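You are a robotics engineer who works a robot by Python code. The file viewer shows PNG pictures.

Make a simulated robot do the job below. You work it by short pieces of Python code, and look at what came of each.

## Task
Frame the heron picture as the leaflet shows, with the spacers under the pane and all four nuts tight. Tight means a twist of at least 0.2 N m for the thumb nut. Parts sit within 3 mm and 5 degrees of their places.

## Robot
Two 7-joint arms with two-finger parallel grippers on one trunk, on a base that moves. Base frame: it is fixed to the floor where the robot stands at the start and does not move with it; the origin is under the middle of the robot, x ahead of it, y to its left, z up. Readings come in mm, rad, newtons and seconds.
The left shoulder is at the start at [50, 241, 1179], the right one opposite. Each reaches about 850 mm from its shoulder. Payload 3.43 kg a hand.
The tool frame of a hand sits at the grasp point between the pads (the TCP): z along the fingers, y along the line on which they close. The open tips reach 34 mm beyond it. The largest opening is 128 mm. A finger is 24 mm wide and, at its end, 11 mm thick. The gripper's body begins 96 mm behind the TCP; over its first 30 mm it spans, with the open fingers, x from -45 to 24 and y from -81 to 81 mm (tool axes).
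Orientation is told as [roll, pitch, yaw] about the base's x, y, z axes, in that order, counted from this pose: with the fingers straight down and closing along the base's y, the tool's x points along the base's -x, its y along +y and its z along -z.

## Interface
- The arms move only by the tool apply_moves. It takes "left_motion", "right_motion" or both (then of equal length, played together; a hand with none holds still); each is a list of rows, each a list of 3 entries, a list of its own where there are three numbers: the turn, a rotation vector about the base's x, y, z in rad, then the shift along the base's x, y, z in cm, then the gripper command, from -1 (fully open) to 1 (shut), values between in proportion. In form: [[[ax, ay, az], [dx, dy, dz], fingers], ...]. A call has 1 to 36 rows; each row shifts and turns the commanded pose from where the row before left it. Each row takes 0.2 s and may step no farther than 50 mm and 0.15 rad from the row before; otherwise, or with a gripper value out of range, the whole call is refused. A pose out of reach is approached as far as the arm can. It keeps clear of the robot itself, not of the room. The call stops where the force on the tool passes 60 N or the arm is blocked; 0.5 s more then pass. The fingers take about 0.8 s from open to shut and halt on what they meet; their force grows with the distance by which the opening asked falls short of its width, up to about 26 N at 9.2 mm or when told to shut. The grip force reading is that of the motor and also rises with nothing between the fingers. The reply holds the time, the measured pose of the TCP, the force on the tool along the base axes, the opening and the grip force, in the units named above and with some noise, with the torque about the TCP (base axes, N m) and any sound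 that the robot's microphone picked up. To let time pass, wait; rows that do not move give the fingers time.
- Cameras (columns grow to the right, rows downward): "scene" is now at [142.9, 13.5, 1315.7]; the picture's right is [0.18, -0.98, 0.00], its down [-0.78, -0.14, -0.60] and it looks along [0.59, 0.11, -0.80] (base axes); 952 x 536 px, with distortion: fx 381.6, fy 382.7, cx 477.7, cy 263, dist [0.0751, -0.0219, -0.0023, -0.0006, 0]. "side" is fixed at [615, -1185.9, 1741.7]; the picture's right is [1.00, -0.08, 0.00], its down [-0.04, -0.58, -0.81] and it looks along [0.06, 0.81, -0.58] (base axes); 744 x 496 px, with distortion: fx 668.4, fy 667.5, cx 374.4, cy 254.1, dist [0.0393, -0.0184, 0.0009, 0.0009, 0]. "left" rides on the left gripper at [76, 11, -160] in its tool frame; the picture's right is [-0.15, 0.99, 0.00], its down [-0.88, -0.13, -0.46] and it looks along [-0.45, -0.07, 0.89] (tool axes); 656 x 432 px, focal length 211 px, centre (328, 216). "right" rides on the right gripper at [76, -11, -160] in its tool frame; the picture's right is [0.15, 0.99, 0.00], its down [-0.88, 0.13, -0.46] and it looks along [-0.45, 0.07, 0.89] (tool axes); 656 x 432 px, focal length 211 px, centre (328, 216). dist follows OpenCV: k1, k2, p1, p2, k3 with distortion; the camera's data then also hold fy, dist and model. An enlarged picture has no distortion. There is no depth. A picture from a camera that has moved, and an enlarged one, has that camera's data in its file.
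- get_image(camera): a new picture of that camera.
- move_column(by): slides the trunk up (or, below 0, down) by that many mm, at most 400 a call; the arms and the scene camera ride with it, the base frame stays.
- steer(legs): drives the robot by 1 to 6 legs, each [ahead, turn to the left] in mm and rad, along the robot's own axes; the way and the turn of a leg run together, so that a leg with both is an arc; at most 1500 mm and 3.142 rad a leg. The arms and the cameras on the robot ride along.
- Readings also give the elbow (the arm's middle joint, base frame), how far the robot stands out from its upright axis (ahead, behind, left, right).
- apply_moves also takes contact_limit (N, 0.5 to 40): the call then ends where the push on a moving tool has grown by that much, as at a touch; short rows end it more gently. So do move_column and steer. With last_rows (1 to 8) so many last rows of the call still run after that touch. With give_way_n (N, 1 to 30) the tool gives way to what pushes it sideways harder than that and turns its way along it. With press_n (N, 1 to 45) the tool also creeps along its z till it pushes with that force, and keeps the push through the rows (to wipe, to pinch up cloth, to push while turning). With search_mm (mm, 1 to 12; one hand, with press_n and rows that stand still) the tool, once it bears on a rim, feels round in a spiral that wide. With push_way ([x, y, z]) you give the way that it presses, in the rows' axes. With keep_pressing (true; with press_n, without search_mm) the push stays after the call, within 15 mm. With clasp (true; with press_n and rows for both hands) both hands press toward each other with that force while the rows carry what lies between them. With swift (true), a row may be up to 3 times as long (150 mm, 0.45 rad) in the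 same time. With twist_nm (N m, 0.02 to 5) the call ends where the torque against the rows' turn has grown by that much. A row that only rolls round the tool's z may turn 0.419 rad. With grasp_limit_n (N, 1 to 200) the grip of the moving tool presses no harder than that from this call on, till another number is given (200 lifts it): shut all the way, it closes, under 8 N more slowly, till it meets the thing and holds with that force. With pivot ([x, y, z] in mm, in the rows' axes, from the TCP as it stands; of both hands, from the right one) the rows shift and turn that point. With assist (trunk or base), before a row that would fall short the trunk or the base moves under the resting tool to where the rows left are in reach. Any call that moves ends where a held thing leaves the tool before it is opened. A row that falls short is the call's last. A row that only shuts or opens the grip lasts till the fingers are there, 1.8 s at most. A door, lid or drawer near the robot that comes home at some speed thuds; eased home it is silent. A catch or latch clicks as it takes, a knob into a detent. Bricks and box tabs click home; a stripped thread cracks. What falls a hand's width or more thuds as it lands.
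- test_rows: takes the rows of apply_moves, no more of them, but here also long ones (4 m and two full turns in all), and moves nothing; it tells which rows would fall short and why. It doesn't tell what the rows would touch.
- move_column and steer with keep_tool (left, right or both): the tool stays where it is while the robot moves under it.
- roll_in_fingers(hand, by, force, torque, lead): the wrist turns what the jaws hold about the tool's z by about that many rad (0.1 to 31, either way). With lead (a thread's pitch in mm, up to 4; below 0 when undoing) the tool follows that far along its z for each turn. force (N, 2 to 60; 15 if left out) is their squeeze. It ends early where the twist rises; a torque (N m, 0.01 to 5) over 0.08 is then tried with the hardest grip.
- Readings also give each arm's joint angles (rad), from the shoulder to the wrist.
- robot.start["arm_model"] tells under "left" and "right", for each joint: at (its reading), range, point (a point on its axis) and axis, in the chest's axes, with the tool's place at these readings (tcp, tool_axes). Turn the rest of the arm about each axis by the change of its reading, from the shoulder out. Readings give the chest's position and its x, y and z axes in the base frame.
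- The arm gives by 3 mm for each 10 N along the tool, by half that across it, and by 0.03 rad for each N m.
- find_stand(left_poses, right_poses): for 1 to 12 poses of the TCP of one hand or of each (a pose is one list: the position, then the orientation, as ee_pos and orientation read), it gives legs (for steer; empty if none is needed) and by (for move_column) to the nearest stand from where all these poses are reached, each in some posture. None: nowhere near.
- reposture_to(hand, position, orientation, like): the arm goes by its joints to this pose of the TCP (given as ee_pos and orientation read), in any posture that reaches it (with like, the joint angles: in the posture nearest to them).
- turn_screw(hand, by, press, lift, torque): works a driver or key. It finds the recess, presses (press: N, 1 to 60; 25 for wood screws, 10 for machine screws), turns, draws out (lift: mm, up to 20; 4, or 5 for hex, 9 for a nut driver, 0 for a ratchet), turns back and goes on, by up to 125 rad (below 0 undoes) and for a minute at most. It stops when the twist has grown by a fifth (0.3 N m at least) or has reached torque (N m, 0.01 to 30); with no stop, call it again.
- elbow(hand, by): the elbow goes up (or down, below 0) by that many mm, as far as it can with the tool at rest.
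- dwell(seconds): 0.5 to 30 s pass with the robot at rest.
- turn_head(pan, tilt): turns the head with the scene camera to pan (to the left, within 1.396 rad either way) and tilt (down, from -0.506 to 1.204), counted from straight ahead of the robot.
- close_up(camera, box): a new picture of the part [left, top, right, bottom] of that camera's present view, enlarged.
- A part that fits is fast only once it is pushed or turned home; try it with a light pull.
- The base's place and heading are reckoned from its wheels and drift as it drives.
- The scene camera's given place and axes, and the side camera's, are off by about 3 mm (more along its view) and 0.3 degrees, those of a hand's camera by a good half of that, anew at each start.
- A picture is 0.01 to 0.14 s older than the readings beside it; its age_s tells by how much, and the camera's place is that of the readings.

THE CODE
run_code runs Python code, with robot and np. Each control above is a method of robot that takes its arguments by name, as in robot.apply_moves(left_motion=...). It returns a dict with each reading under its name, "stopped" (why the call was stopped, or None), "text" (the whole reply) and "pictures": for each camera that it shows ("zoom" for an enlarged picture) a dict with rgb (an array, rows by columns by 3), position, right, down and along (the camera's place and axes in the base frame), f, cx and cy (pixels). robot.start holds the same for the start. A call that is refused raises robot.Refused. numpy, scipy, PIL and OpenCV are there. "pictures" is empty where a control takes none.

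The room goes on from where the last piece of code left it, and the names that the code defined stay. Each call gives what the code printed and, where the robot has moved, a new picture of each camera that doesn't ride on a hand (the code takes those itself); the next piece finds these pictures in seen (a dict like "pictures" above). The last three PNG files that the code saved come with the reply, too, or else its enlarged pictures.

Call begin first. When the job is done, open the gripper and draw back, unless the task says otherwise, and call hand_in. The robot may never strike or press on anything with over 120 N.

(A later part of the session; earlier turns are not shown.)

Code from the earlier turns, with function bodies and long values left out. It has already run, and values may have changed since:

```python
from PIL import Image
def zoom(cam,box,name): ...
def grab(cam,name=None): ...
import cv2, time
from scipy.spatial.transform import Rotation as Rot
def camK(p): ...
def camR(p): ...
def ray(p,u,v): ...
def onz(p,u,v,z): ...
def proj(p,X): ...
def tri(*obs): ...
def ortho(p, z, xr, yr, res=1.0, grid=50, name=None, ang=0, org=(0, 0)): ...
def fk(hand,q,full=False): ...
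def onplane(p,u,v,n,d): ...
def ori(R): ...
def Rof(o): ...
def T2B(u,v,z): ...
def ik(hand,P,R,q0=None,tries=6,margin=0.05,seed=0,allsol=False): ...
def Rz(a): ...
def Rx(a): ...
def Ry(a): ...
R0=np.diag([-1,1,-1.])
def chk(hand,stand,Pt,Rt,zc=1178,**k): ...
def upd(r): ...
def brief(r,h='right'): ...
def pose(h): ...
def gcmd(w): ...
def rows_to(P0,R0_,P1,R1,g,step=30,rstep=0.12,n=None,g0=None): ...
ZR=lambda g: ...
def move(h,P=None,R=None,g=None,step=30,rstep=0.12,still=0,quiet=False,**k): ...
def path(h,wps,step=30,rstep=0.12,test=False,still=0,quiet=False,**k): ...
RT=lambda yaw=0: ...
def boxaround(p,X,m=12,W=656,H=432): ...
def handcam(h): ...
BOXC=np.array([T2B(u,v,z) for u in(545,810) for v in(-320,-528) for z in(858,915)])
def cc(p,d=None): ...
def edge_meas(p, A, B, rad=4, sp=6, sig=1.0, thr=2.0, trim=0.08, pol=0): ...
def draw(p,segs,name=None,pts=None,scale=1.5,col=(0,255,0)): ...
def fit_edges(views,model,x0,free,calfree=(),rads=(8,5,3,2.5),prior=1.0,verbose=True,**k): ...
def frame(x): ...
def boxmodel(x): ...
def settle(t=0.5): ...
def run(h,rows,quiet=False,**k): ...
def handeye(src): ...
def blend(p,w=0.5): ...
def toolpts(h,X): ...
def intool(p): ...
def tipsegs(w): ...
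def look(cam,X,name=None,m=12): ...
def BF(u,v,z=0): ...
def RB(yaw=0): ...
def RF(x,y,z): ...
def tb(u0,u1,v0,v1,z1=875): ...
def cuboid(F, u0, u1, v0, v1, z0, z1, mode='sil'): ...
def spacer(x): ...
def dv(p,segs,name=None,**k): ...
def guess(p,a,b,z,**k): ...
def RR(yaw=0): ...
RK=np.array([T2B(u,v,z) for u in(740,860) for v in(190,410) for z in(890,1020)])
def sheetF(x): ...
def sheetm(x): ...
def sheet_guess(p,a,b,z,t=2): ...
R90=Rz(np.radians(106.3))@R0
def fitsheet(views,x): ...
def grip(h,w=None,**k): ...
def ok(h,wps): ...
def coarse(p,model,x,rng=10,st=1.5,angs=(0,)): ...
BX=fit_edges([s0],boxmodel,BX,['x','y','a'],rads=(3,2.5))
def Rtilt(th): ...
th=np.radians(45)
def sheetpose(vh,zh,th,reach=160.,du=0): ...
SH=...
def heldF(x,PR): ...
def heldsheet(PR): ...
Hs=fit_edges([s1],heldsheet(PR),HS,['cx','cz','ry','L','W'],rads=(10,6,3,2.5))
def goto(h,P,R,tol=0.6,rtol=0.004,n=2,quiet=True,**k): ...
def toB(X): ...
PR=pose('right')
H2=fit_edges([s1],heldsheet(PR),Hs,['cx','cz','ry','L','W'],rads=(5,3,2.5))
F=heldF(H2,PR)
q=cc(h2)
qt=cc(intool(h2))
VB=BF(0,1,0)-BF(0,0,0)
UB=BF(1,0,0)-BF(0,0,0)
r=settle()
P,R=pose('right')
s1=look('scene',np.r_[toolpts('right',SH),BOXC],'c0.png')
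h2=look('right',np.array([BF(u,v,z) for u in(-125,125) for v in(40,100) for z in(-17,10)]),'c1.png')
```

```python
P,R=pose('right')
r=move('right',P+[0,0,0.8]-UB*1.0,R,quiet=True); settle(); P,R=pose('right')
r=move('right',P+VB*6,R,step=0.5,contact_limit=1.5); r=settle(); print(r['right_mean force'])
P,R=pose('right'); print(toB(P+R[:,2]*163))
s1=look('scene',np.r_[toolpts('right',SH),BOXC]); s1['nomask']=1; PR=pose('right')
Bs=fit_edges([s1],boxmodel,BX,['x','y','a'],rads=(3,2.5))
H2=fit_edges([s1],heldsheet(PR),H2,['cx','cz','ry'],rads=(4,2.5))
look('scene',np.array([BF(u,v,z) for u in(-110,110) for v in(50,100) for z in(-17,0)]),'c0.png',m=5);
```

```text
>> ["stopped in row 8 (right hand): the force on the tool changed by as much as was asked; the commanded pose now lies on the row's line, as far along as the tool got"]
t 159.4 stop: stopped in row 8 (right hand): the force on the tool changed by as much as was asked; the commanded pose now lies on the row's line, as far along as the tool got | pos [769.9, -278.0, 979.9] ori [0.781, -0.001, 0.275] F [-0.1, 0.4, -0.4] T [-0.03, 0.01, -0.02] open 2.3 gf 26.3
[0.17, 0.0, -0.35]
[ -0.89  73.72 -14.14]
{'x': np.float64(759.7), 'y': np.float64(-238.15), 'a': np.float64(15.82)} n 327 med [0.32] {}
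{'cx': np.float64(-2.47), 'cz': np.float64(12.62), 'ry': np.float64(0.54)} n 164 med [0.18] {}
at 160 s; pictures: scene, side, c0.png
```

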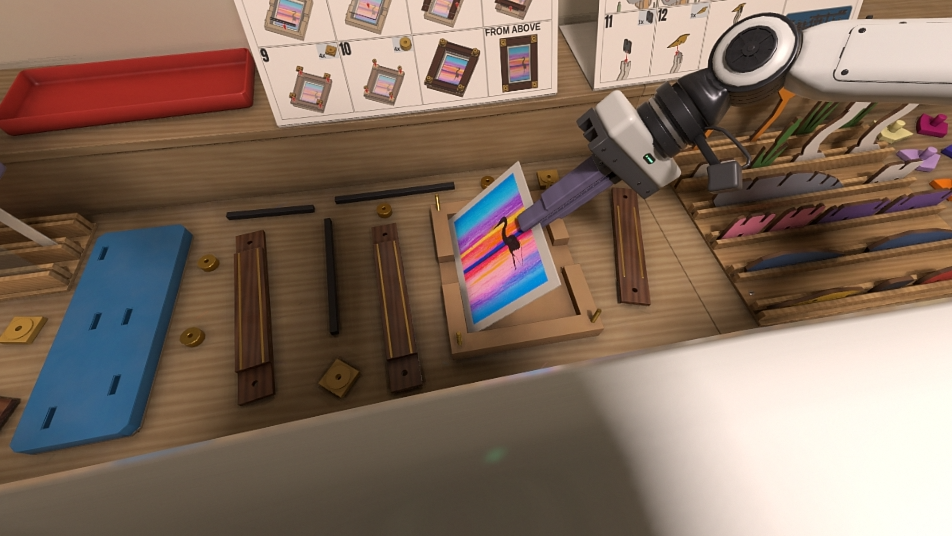

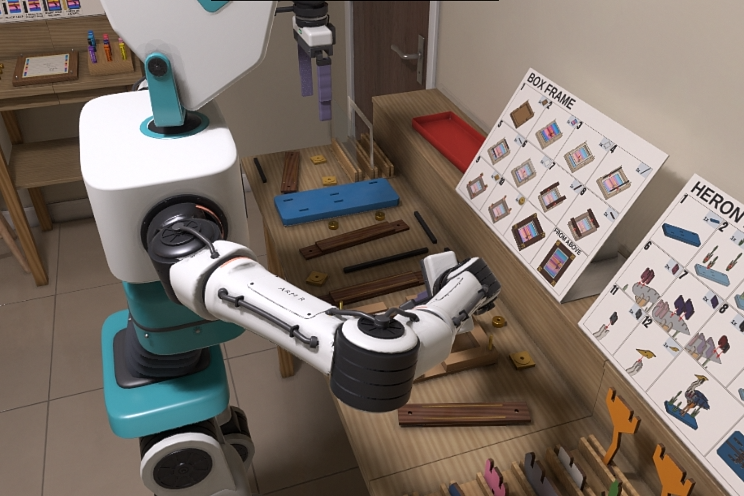

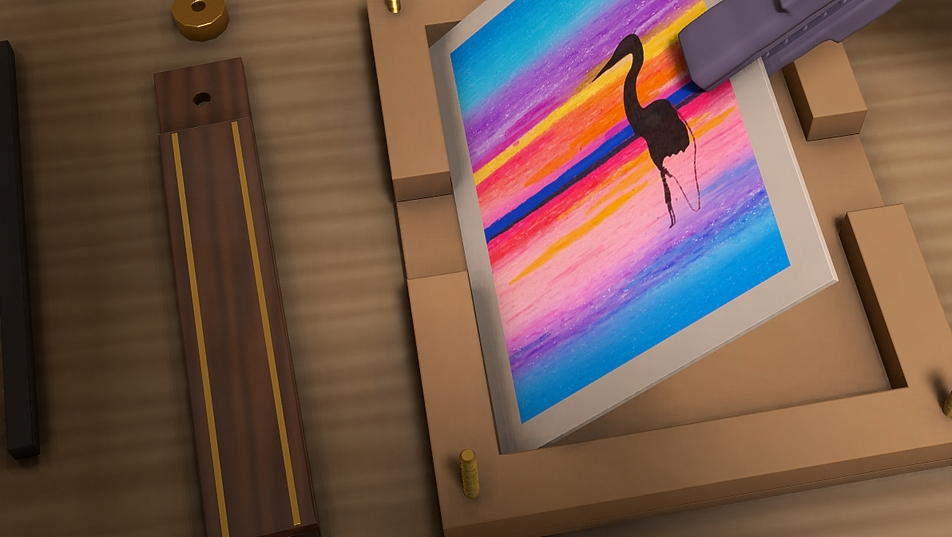

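```python
def hinge_now(cz,W,t):
    P,R=pose('right'); return toB(P+R[:,2]*(cz+W)-R[:,1]*t/2)
def arcpose(Hh,al,d,w,th,W=151.):
    R=Rtilt(th); C=BF(Hh[0],Hh[1]-W*np.cos(al),Hh[2]+W*np.sin(al))
    return C+R[:,1]*w/2-R[:,2]*(34-d),R
def release(w=30):
    rows=[ZR(gcmd(x)) for x in np.linspace(6,w,6)]
    r=run('right',rows,quiet=True); return settle()
P,R=pose('right'); move('right',P+[0,0,-1.2],R,step=0.6,contact_limit=1.5,quiet=True); settle()
Hh=hinge_now(12,151,2.8); print(Hh)
r=release(30); brief(r)
wps=[arcpose(Hh,np.radians(a),d,30,th) for a,d in zip(np.linspace(39,22,7),np.linspace(22,20,7))]
print(wps[0][0]-pose('right')[0])
r=path('right',wps,step=4); settle()
s1=look('scene',np.r_[toolpts('right',[[0,0,0],[0,0,-50]]),BOXC],'c0.png')
h2=look('right',toolpts('right',[[x,y,z] for x in(-30,105) for y in(-40,40) for z in(0,40)]),'c1.png')
```

```text
>> ["stopped in row 3 (right hand): the force on the tool changed by as much as was asked; the commanded pose now lies on the row's line, as far along as the tool got"]
t 161.1 stop: stopped in row 3 (right hand): the force on the tool changed by as much as was asked; the commanded pose now lies on the row's line, as far along as the tool got | pos [770.0, -278.2, 979.5] ori [0.781, -0.001, 0.275] F [-0.3, 0.6, -0.4] T [-0.02, 0.01, -0.01] open 2.3 gf 26.3
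[ -1.07  72.5  -15.33]
t 163.5 stop: None | pos [769.4, -278.3, 979.5] ori [0.781, -0.001, 0.274] F [0.1, 0.1, 0.6] T [0.01, 0.0, -0.02] open 30.0 gf 0.3
[ 0.96 -1.33 -2.53]
t 166.3 stop: None | pos [778.6, -302.2, 940.0] ori [0.781, -0.001, 0.274] F [0.2, 0.5, -0.9] T [-0.03, 0.03, 0.01] open 30.0 gf 0.4
at 167 s; pictures: scene, side, c0.png, c1.png
```

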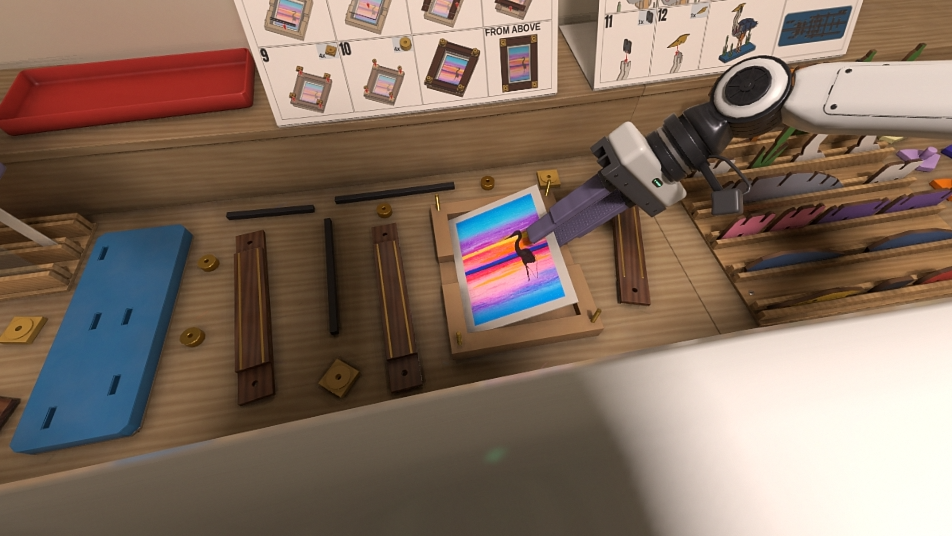

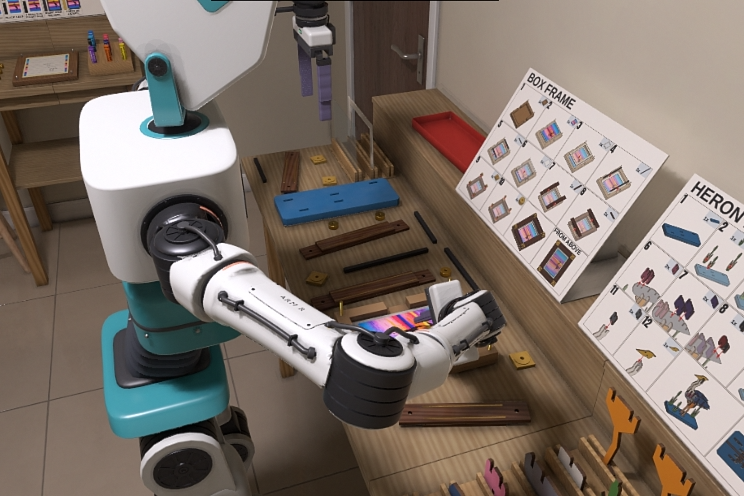

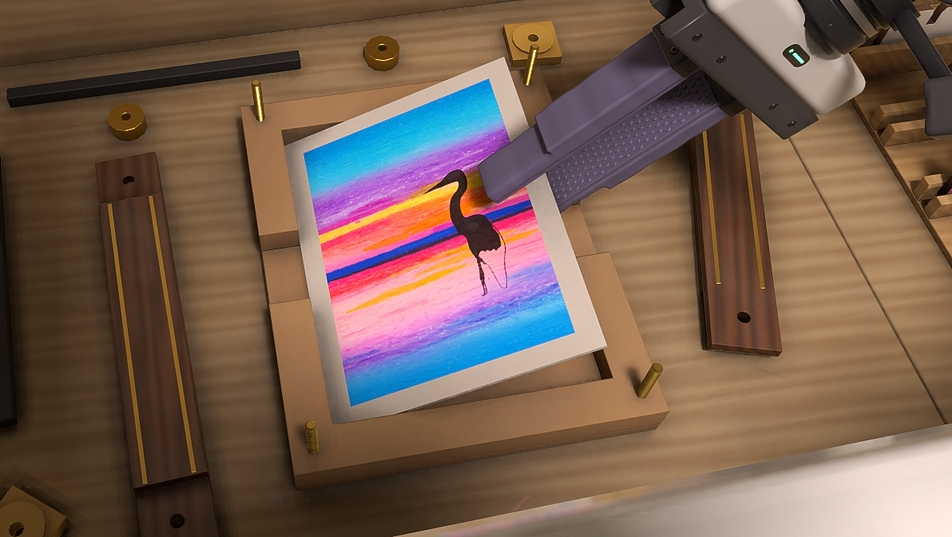

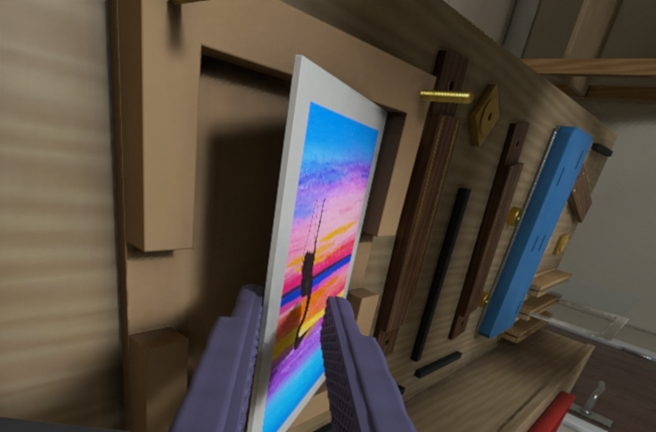

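```python
wps=[arcpose(Hh,np.radians(a),d,30,th) for a,d in zip(np.linspace(20,6.8,7),np.linspace(19.5,14,7))]
r=path('right',wps,step=2.5,contact_limit=2.5); settle()
P,R=pose('right'); print(toB(P+R@[0,-15,34]),toB(P+R@[0,-26,34]))
s1=look('scene',np.r_[toolpts('right',[[0,0,0],[0,0,-50]]),BOXC],'c0.png')
h2=look('right',toolpts('right',[[x,y,z] for x in(-30,105) for y in(-40,40) for z in(0,40)]),'c1.png')
```

```text
t 171.5 stop: None | pos [779.3, -316.9, 904.5] ori [0.79, -0.004, 0.274] F [-0.9, -0.7, -1.0] T [0.0, 0.01, -0.01] open 30.6 gf 0.2
[ -2.41 -67.43  -7.87] [ -2.38 -75.18 -15.68]
at 172 s; pictures: scene, side, c0.png, c1.png
```

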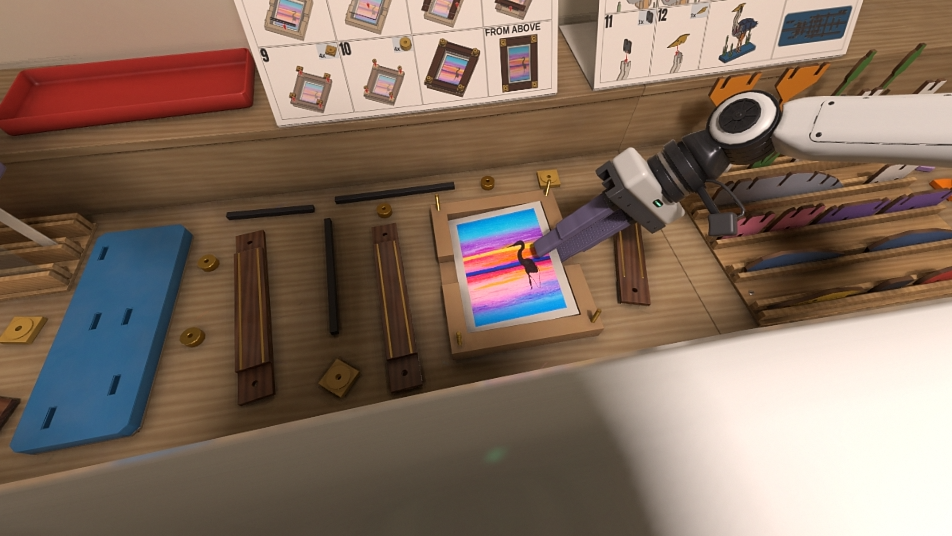

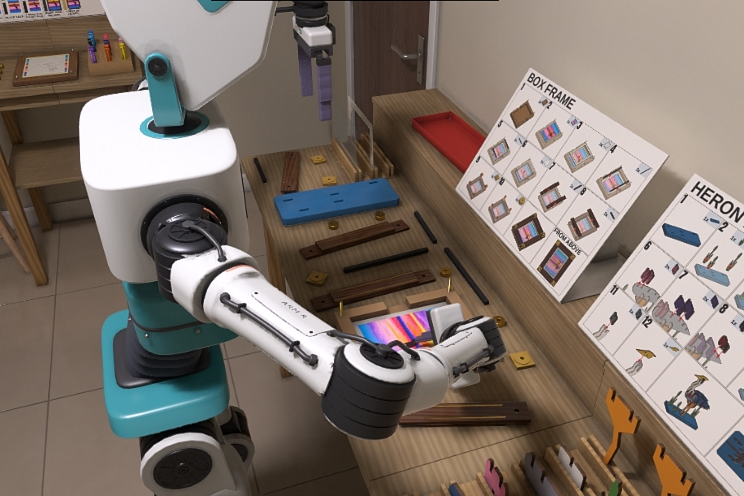

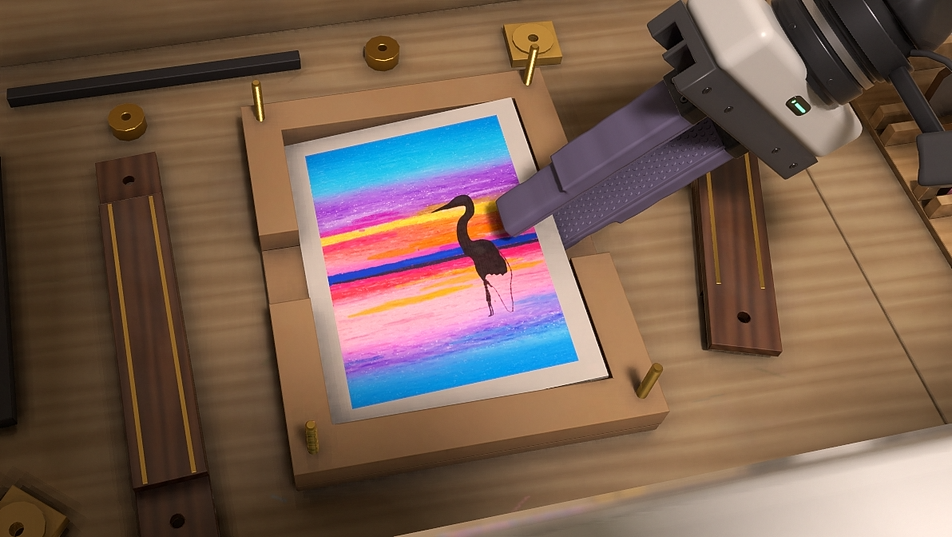

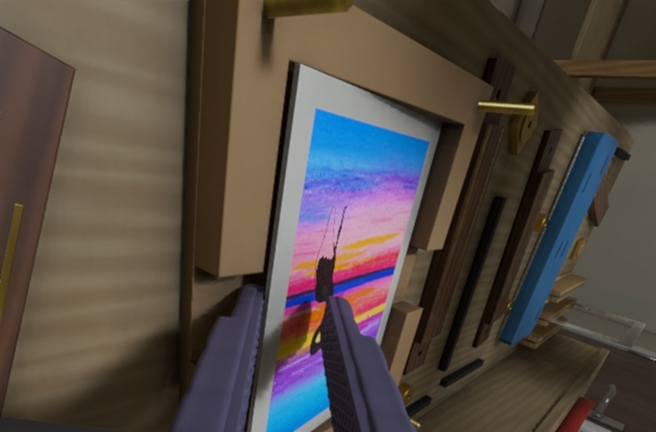

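```python
P,R=pose('right')
r=move('right',P-VB*14,R,step=0.8); settle()
s1=look('scene',np.r_[toolpts('right',[[0,0,0],[0,0,-50]]),BOXC],'c0.png')
P,R=pose('right')
r=move('right',P-VB*10+[0,0,70],R,step=8); settle()
s1=look('scene',BOXC,'c1.png')
```

```text
t 175.7 stop: None | pos [783.6, -328.7, 905.0] ori [0.79, -0.004, 0.274] F [0.0, -0.1, 0.5] T [0.01, -0.01, 0.02] open 30.2 gf 0.1
t 178.3 stop: None | pos [785.5, -338.4, 974.9] ori [0.789, -0.006, 0.272] F [-0.4, 0.0, 0.5] T [-0.02, 0.0, -0.01] open 30.2 gf 0.0
at 179 s; pictures: scene, side, c0.png, c1.png
```

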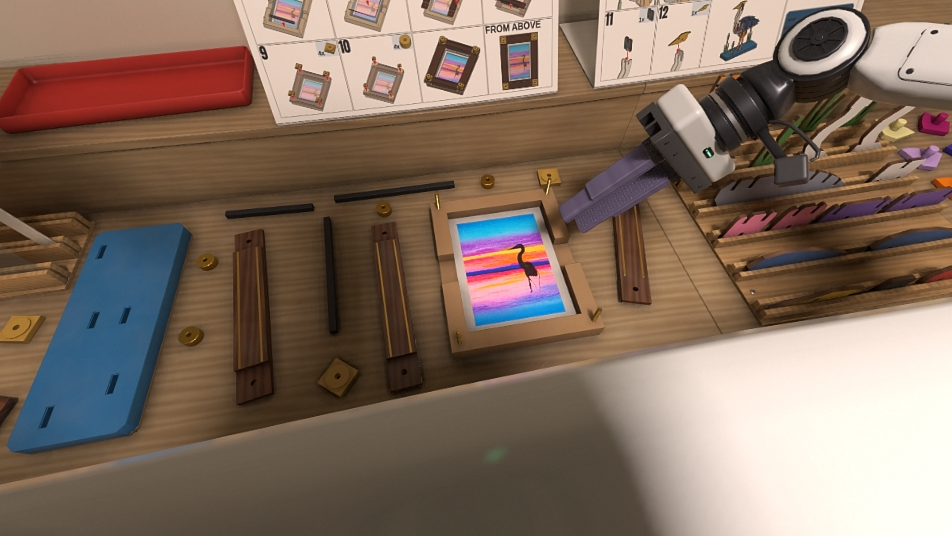

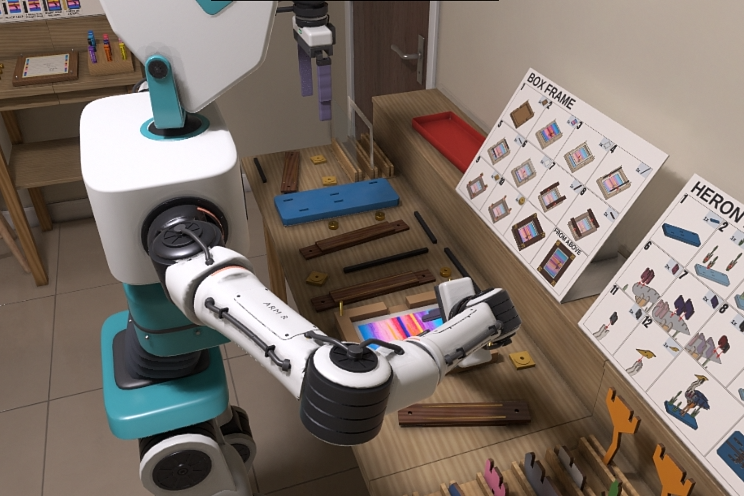

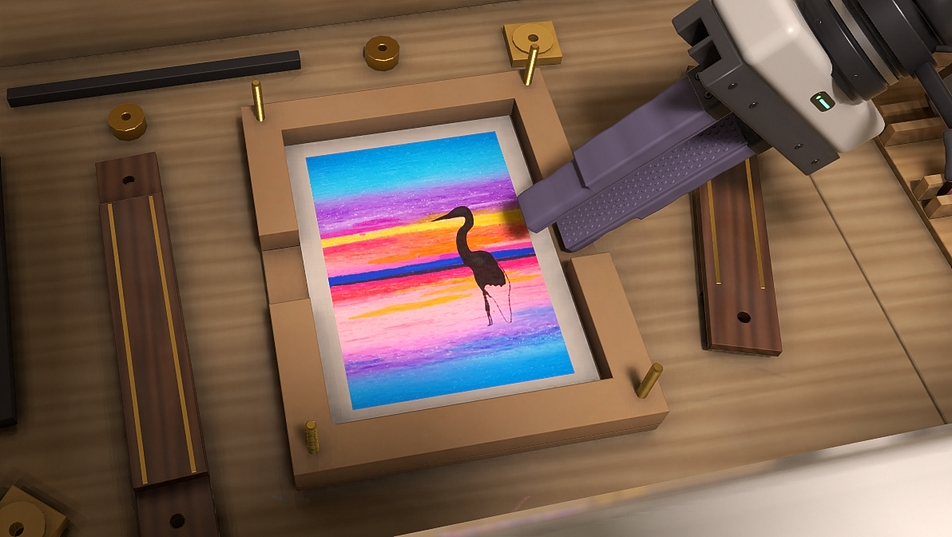

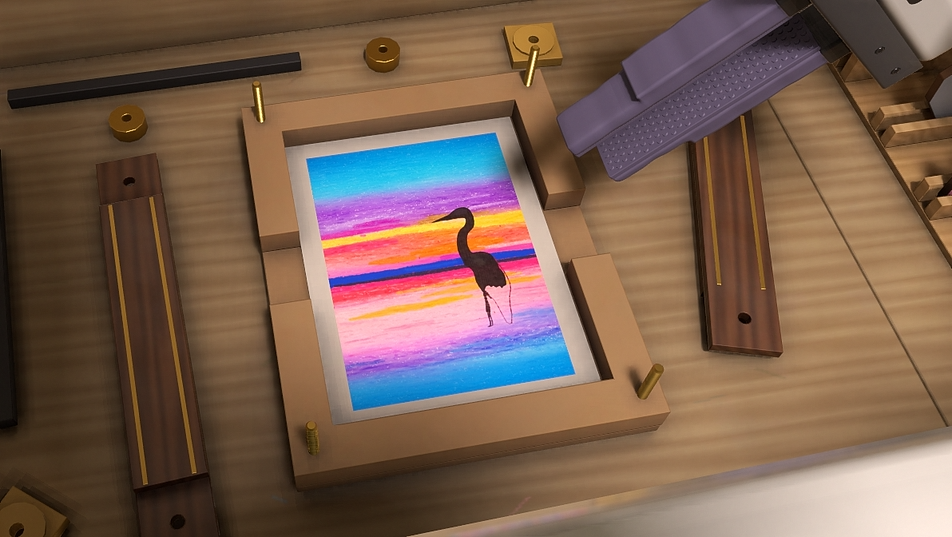

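```python
def boxrim(x): return boxmodel(x)[:-3]
def boxview(name=None,z=125):
    goto('right',BF(70,0,z),RB(0),g=-1,n=0); p=look('right',np.array([BF(u,v,0) for u in(-128,128) for v in(-103,103)]),name,m=4); return p
move('right',BF(0,-60,130),RB(0),quiet=True)
hb=boxview()
Bh=fit_edges([hb],boxrim,BX,['x','y','a','z'],rads=(4,2.5))
def boxortho(p,B,z=0,name='o1.png',res=0.3,lim=(135,110),lines=None):
    im=ortho(cc(p),B['z']+z,(-lim[0],lim[0]),(-lim[1],lim[1]),res=res,grid=0,ang=np.radians(B['a']),org=(B['x'],B['y']))
    f=lambda u,v:(int(round((lim[1]-v)/res)),int(round((lim[0]-u)/res)))
    for (u0,u1,v0,v1) in (lines or []): cv2.rectangle(im,f(u1,v1),f(u0,v0),(0,255,0),1)
    Image.fromarray(im).save(name); return im
boxortho(hb,Bh,-14.5,lines=[(-102.5,102.5,-77.5,77.5)]);
```

```text
{'x': np.float64(759.88), 'y': np.float64(-238.62), 'a': np.float64(15.8), 'z': np.float64(878.78)} n 312 med [0.11] {}
at 183 s; pictures: scene, side, o1.png
```

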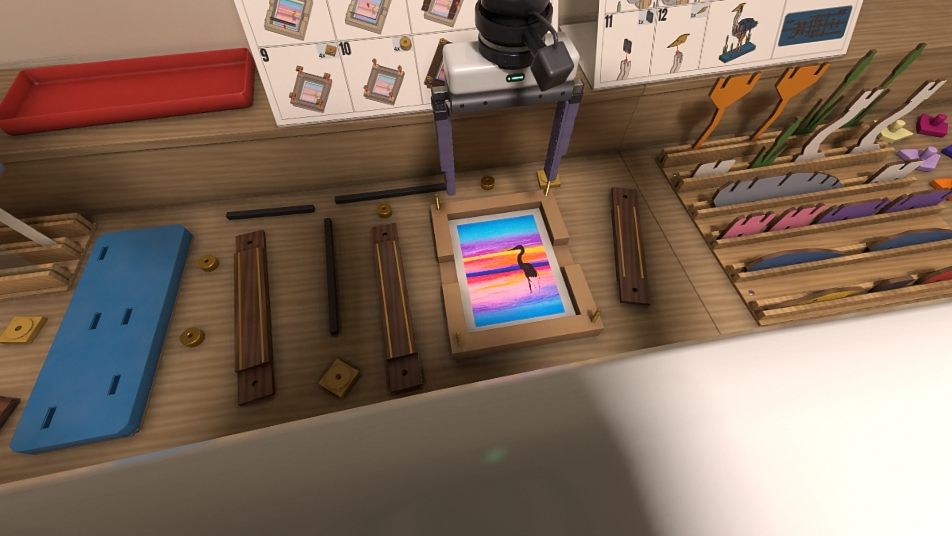

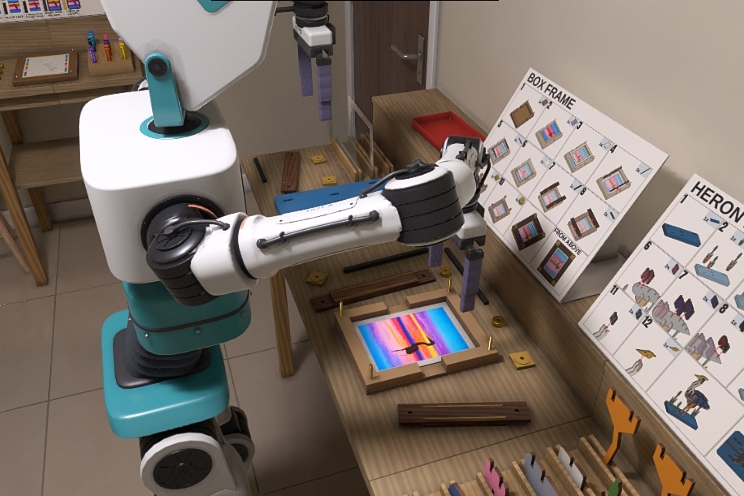

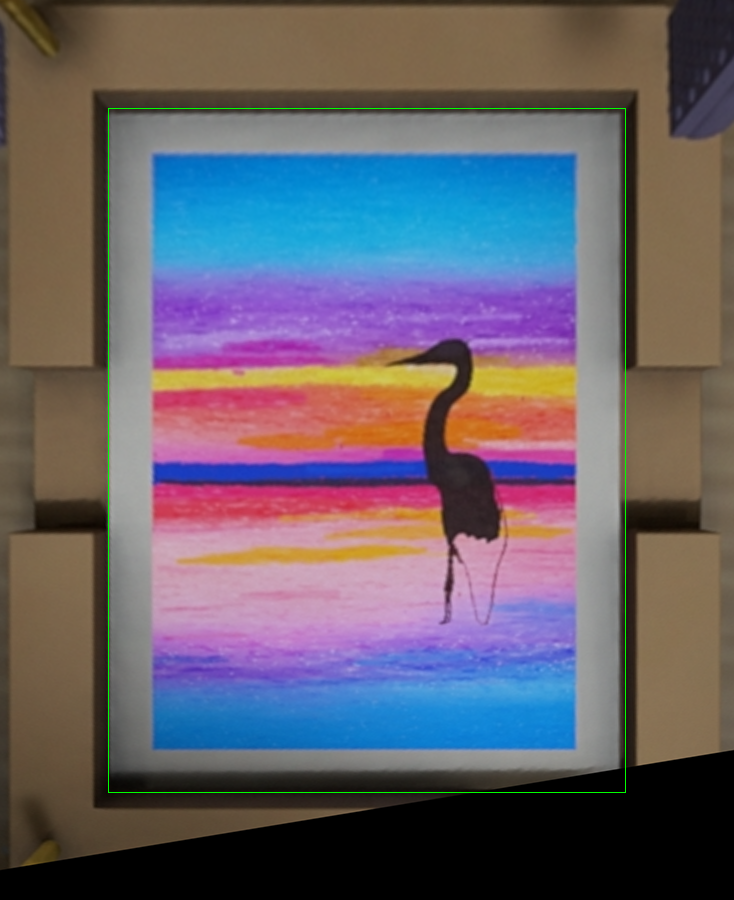

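```python
def to_rack():
    move('right',RF(420,-240,1170),RR(0),g=gcmd(22),quiet=True)
    r=upd(robot.steer(legs=[[-45,0],[0,np.pi/2],[450,0],[0,-0.6]])); print(r['stopped'],r['robot x, y, heading'])
    upd(robot.turn_head(pan=-0.7,tilt=0.55))
def to_box():
    r=upd(robot.steer(legs=[[0,0.6],[-450,0],[0,-np.pi/2],[45,0]])); print(r['stopped'],r['robot x, y, heading'],r['right_opening'])
    upd(robot.turn_head(pan=-0.2,tilt=1.0)); settle()
to_rack()
wps=[(T2B(720,340,1110),R90),(T2B(850,330,1110),R90)]
if ok('right',wps):
    move('right',*wps[0],quiet=True); settle(); k0=look('right',RK,'c0.png',m=25); ks=look('scene',RK,'c2.png',m=20)
    move('right',*wps[1],quiet=True); settle(); k1=look('right',RK,'c1.png',m=25)
```

```text
None [139.7, 176.2, 1.271]
at 199 s; pictures: scene, side, c0.png, c2.png, c1.png
```

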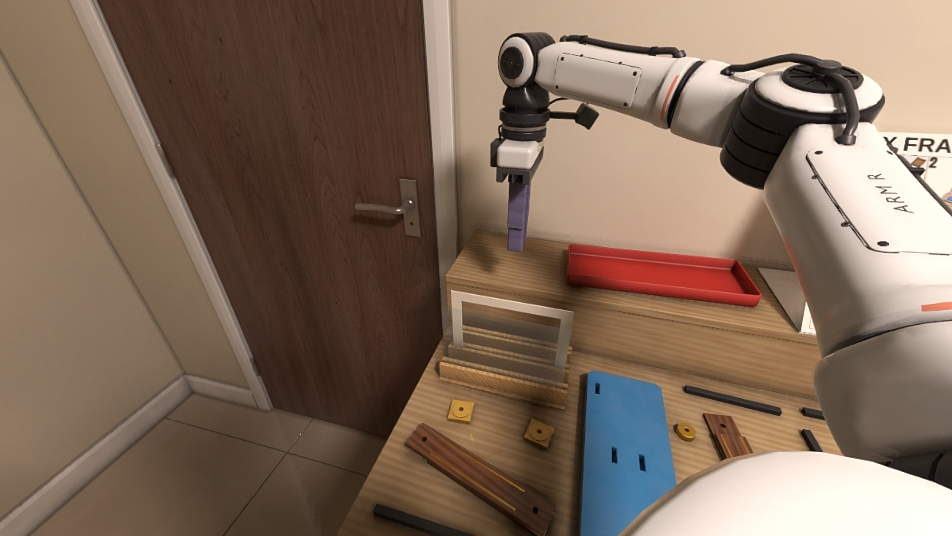

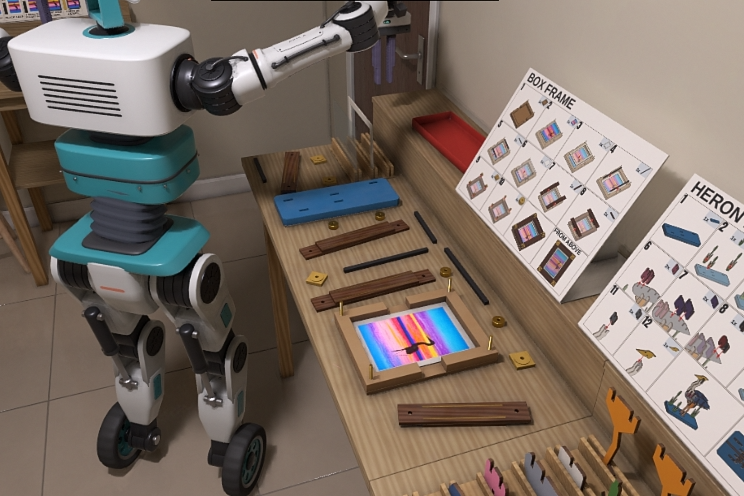

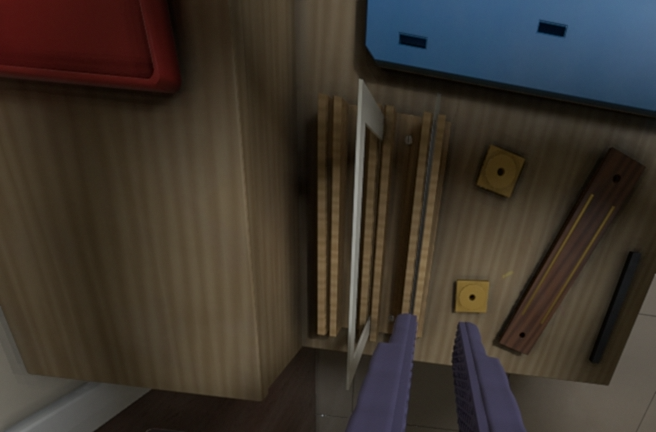

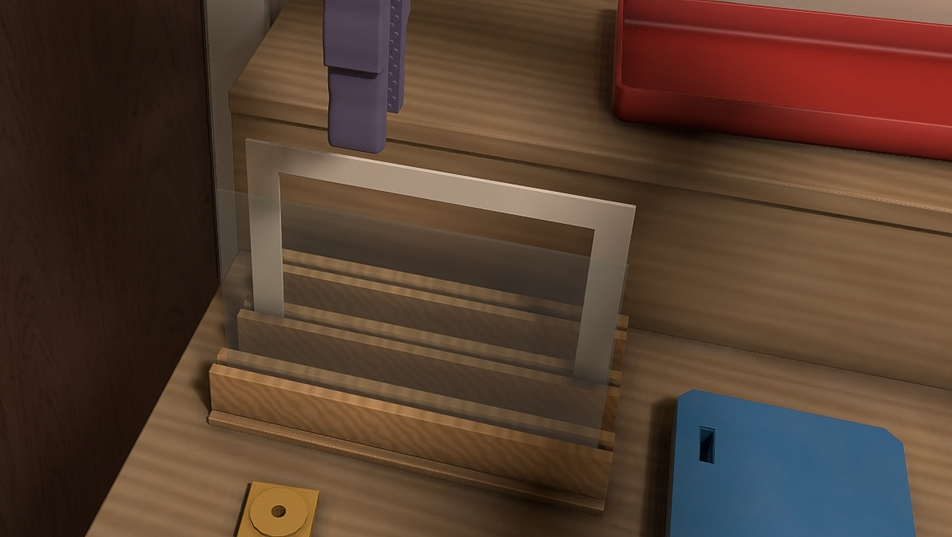

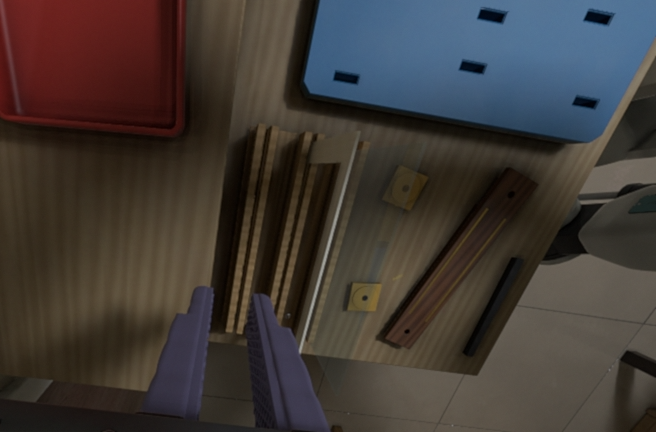

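```python
A,e1=tri((cc(k0),360,79),(cc(k1),359,131),(cc(ks),635,206)); B,e2=tri((cc(k0),348,389),(cc(ks),246,139))
print(A,e1,B,e2,np.linalg.norm(A-B)); d=B-A
MA=dict(x=(A+B)[0]/2,y=(A+B)[1]/2,z=1011.5,a=np.degrees(np.arctan2(d[1],d[0])),lean=0,L=202,t=2); print(MA)
MA=fit_edges([k0,k1],sheetm,MA,['x','y','a','lean'],rads=(3,2),sp=4)
Pg=np.array([MA['x'],MA['y'],1011.5+34-22]); Rg=Rz(np.radians(MA['a']))@R0
goto('right',Pg+[0,0,40],Rg,n=1)
r=move('right',Pg,Rg,step=5,contact_limit=4); settle()
p=look('right',toolpts('right',[[x,y,z] for x in(-60,105) for y in(-25,25) for z in(0,40)]),'c1.png')
qt=cc(intool(p))
p2=look('scene',RK,'c2.png')
```

```text
[ 708.42  408.12 1010.25] [1.3, 1.1, 0.6] [ 647.69  600.17 1011.86] [0.1, 0.1] 201.42982558759036
{'x': np.float64(678.0548107270465), 'y': np.float64(504.1438764031857), 'z': 1011.5, 'a': np.float64(107.5497320986446), 'lean': 0, 'L': 202, 't': 2}
{'x': np.float64(677.53), 'y': np.float64(505.05), 'a': np.float64(106.86), 'lean': np.float64(-1.11)} n 86 med [0.07, 1.58] {}
t 203.3 stop: None | pos [677.4, 505.2, 1023.5] ori [0.002, -0.002, 1.862] F [0.1, -0.1, -0.1] T [0.0, 0.0, 0.0] open 21.8 gf 0.1
at 204 s; pictures: scene, side, c1.png, c2.png
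```

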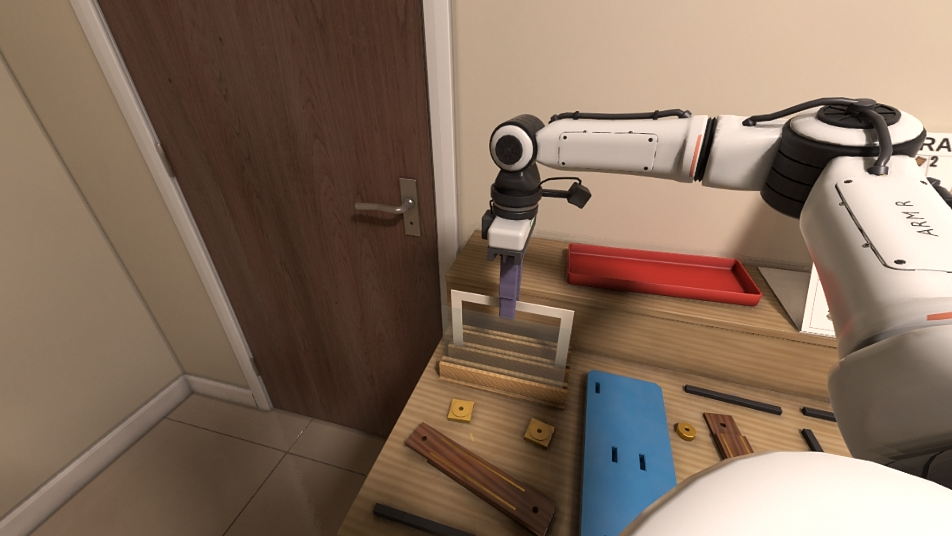

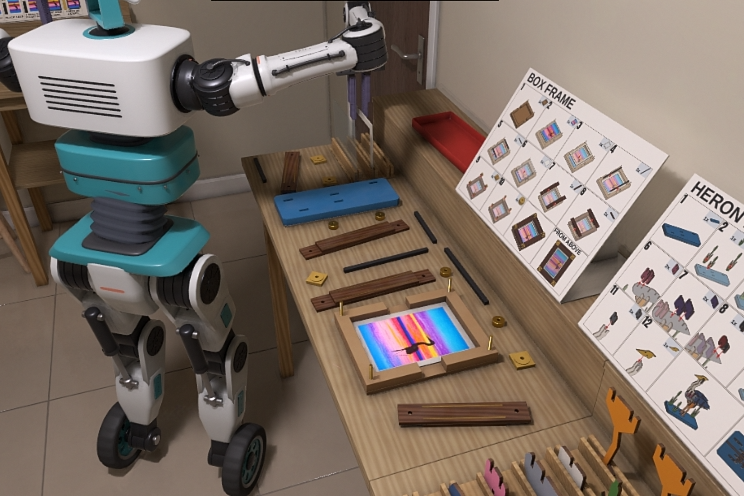

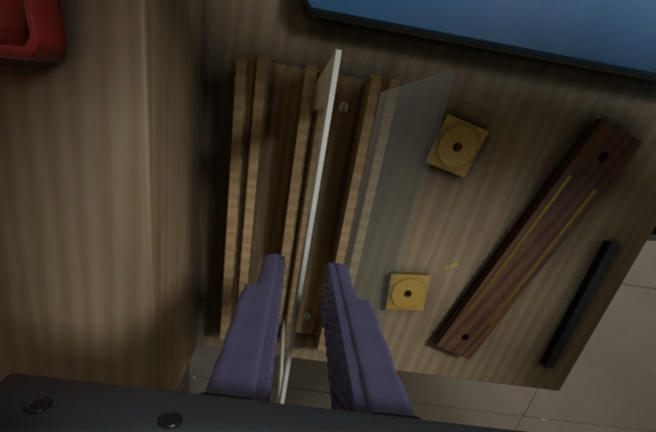

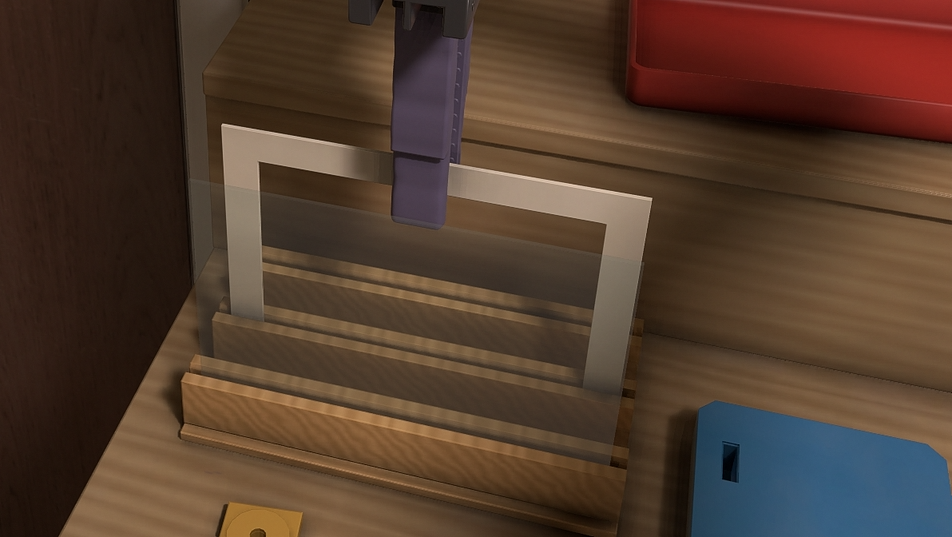

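```python
print([onplane(qt,*px,[0,0,1],12) for px in[(339,50),(300,290),(281,400)]])
grip('right'); r=settle(); print(r['right_mean force'],r['right_opening'])
P,R=pose('right')
r=move('right',P+[0,0,50],Rg,step=5,contact_limit=6); r=settle(); print(r['right_mean force'],r['right_opening'])
if not r['stopped']:
    P,R=pose('right')
    wps=[(np.r_[P[:2],1190],Rg),(RF(440,-200,1190),RR(0))]
    if ok('right',wps):
        path('right',wps[:1],step=15); path('right',wps[1:],step=20,rstep=0.06)
        to_box()
        s0=look('scene',BOXC,m=25)
        B_=coarse(s0,boxrim,BX,rng=12,angs=(-1,-0.5,0,0.5,1)); B_=fit_edges([s0],boxrim,B_,['x','y','a'],rads=(3,2.5))
        draw(s0,boxrim(B_),'c0.png',scale=1)
```

```text
[array([101.9 ,  -1.65,  12.  ]), array([ 3.89, -1.36, 12.  ]), array([-65.83,  -1.79,  12.  ])]
t 204.6 stop: None | pos [678.5, 505.5, 1023.3] ori [-0.008, -0.001, 1.86] F [2.1, 0.1, 0.7] T [0.11, -0.33, -0.07] open 1.3 gf 25.3
[2.5, 0.92, 0.3] 1.3
t 207.5 stop: None | pos [677.5, 503.9, 1072.7] ori [0.009, 0.003, 1.867] F [0.2, 0.7, -0.3] T [0.0, 0.01, 0.01] open 0.9 gf 26.3
[0.16, 0.05, -0.33] 0.9
t 210.0 stop: None | pos [676.4, 504.5, 1191.4] ori [0.0, -0.002, 1.868] F [0.1, 0.5, 0.6] T [-0.02, 0.03, 0.01] open 0.9 gf 26.0
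t 212.5 stop: None | pos [459.9, 536.7, 1188.7] ori [-0.005, 0.003, 1.268] F [-0.8, 0.1, -0.2] T [0.03, 0.03, 0.0] open 0.9 gf 25.5
None [310.3, -243.9, 0.291] 0.9
{'x': np.float64(758.87), 'y': np.float64(-229.48), 'a': np.float64(16.48)} n 348 med [0.17] {}
at 223 s; pictures: scene, side, c0.png
```

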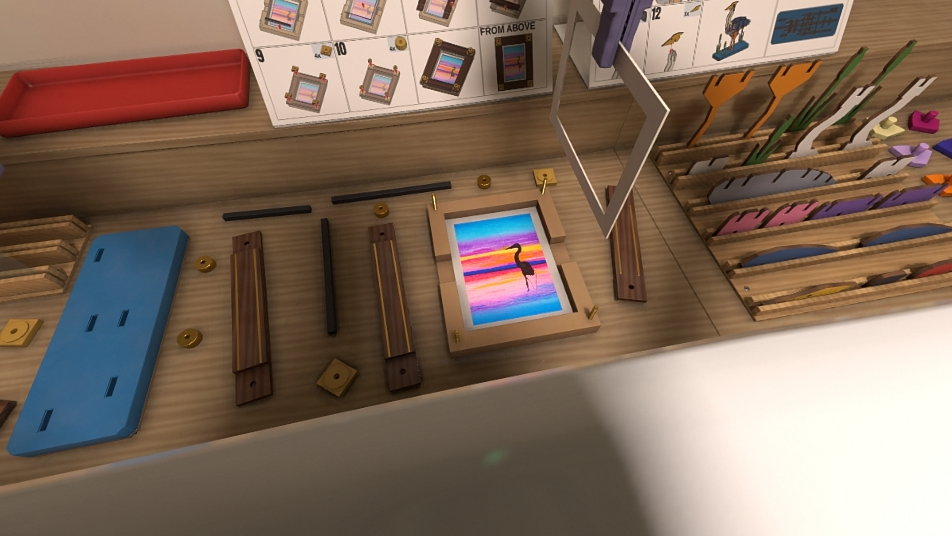

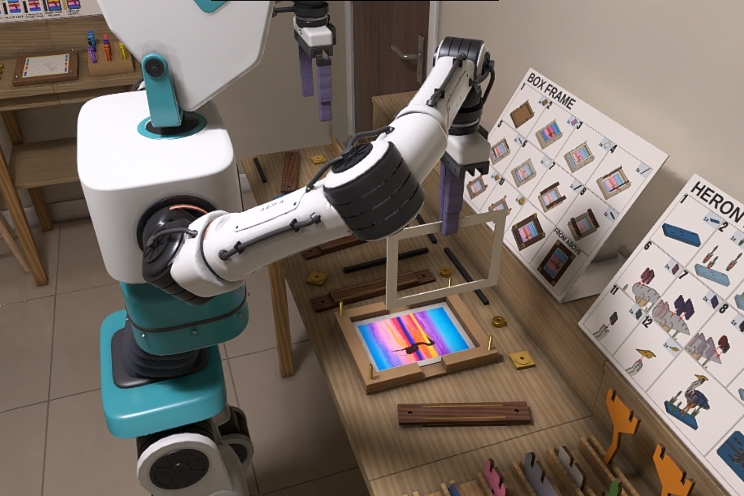

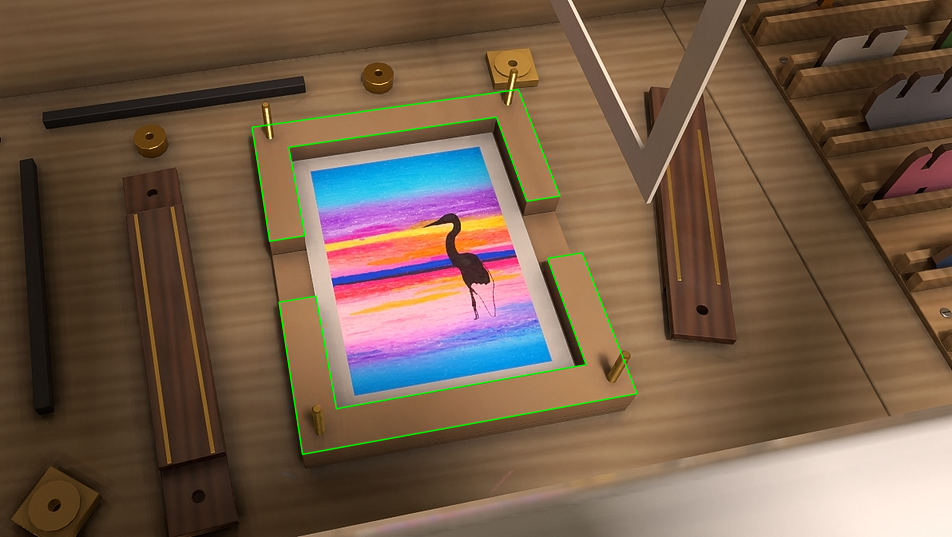

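```python
BX.update(x=B_['x']+0.1,y=B_['y']-0.2,a=B_['a']-0.05,z=878.4)
VB=BF(0,1,0)-BF(0,0,0); UB=BF(1,0,0)-BF(0,0,0)
path('right',[sheetpose(68,45,th,164)],step=15,rstep=0.06,quiet=True)
goto('right',*sheetpose(68,5,th,164,0.0),step=10,quiet=False)
def toBx(X,B): return (np.array(X,float)-frame(B)(0,0,0))@Rz(np.radians(B['a']))
def measure_sheet(H,name='c0.png',rads=(8,5,3,2.5),free=('cx','cz','ry','L','W'),**k):
    PR=pose('right'); s1=look('scene',np.r_[toolpts('right',SH),BOXC]); s1['nomask']=1
    H2=fit_edges([s1],heldsheet(PR),H,list(free),rads=rads,**k)
    Bs=fit_edges([s1],boxrim,BX,['x','y','a'],rads=(3,2.5))
    F=heldF(H2,PR); print('low',[toBx(F(a,0,H2['W']),Bs) for a in(-H2['L']/2,H2['L']/2)],'high',[toBx(F(a,0,0),Bs) for a in(-H2['L']/2,H2['L']/2)])
    dv(s1,heldsheet(PR)(H2),name,scale=1.3); return H2,Bs
HM=dict(cx=0,cy=0,cz=13,rx=0,ry=0,rz=0,L=203,W=153,t=1.6)
HM,Bs=measure_sheet(HM)
h2=look('right',np.array([BF(u,v,z) for u in(-115,-80) for v in(45,90) for z in(-17,10)]),'c1.png')
```

```text
t 230.2 stop: None | pos [773.0, -275.0, 997.6] ori [0.784, -0.007, 0.285] F [0.5, -0.5, -0.4] T [-0.03, 0.0, 0.0] open 0.9 gf 25.9
{'cx': np.float64(-0.37), 'cz': np.float64(12.97), 'ry': np.float64(0.65), 'L': np.float64(204.51), 'W': np.float64(153.73)} n 164 med [0.14] {}
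{'x': np.float64(758.7), 'y': np.float64(-229.45), 'a': np.float64(16.49)} n 312 med [0.16] {}
low [array([102.83,  70.5 ,   1.06]), array([-101.68,   69.43,    1.26])] high [array([103.51, -38.04, 109.92]), array([-101.  ,  -39.11,  110.12])]
at 230 s; pictures: scene, side, c0.png, c1.png
```

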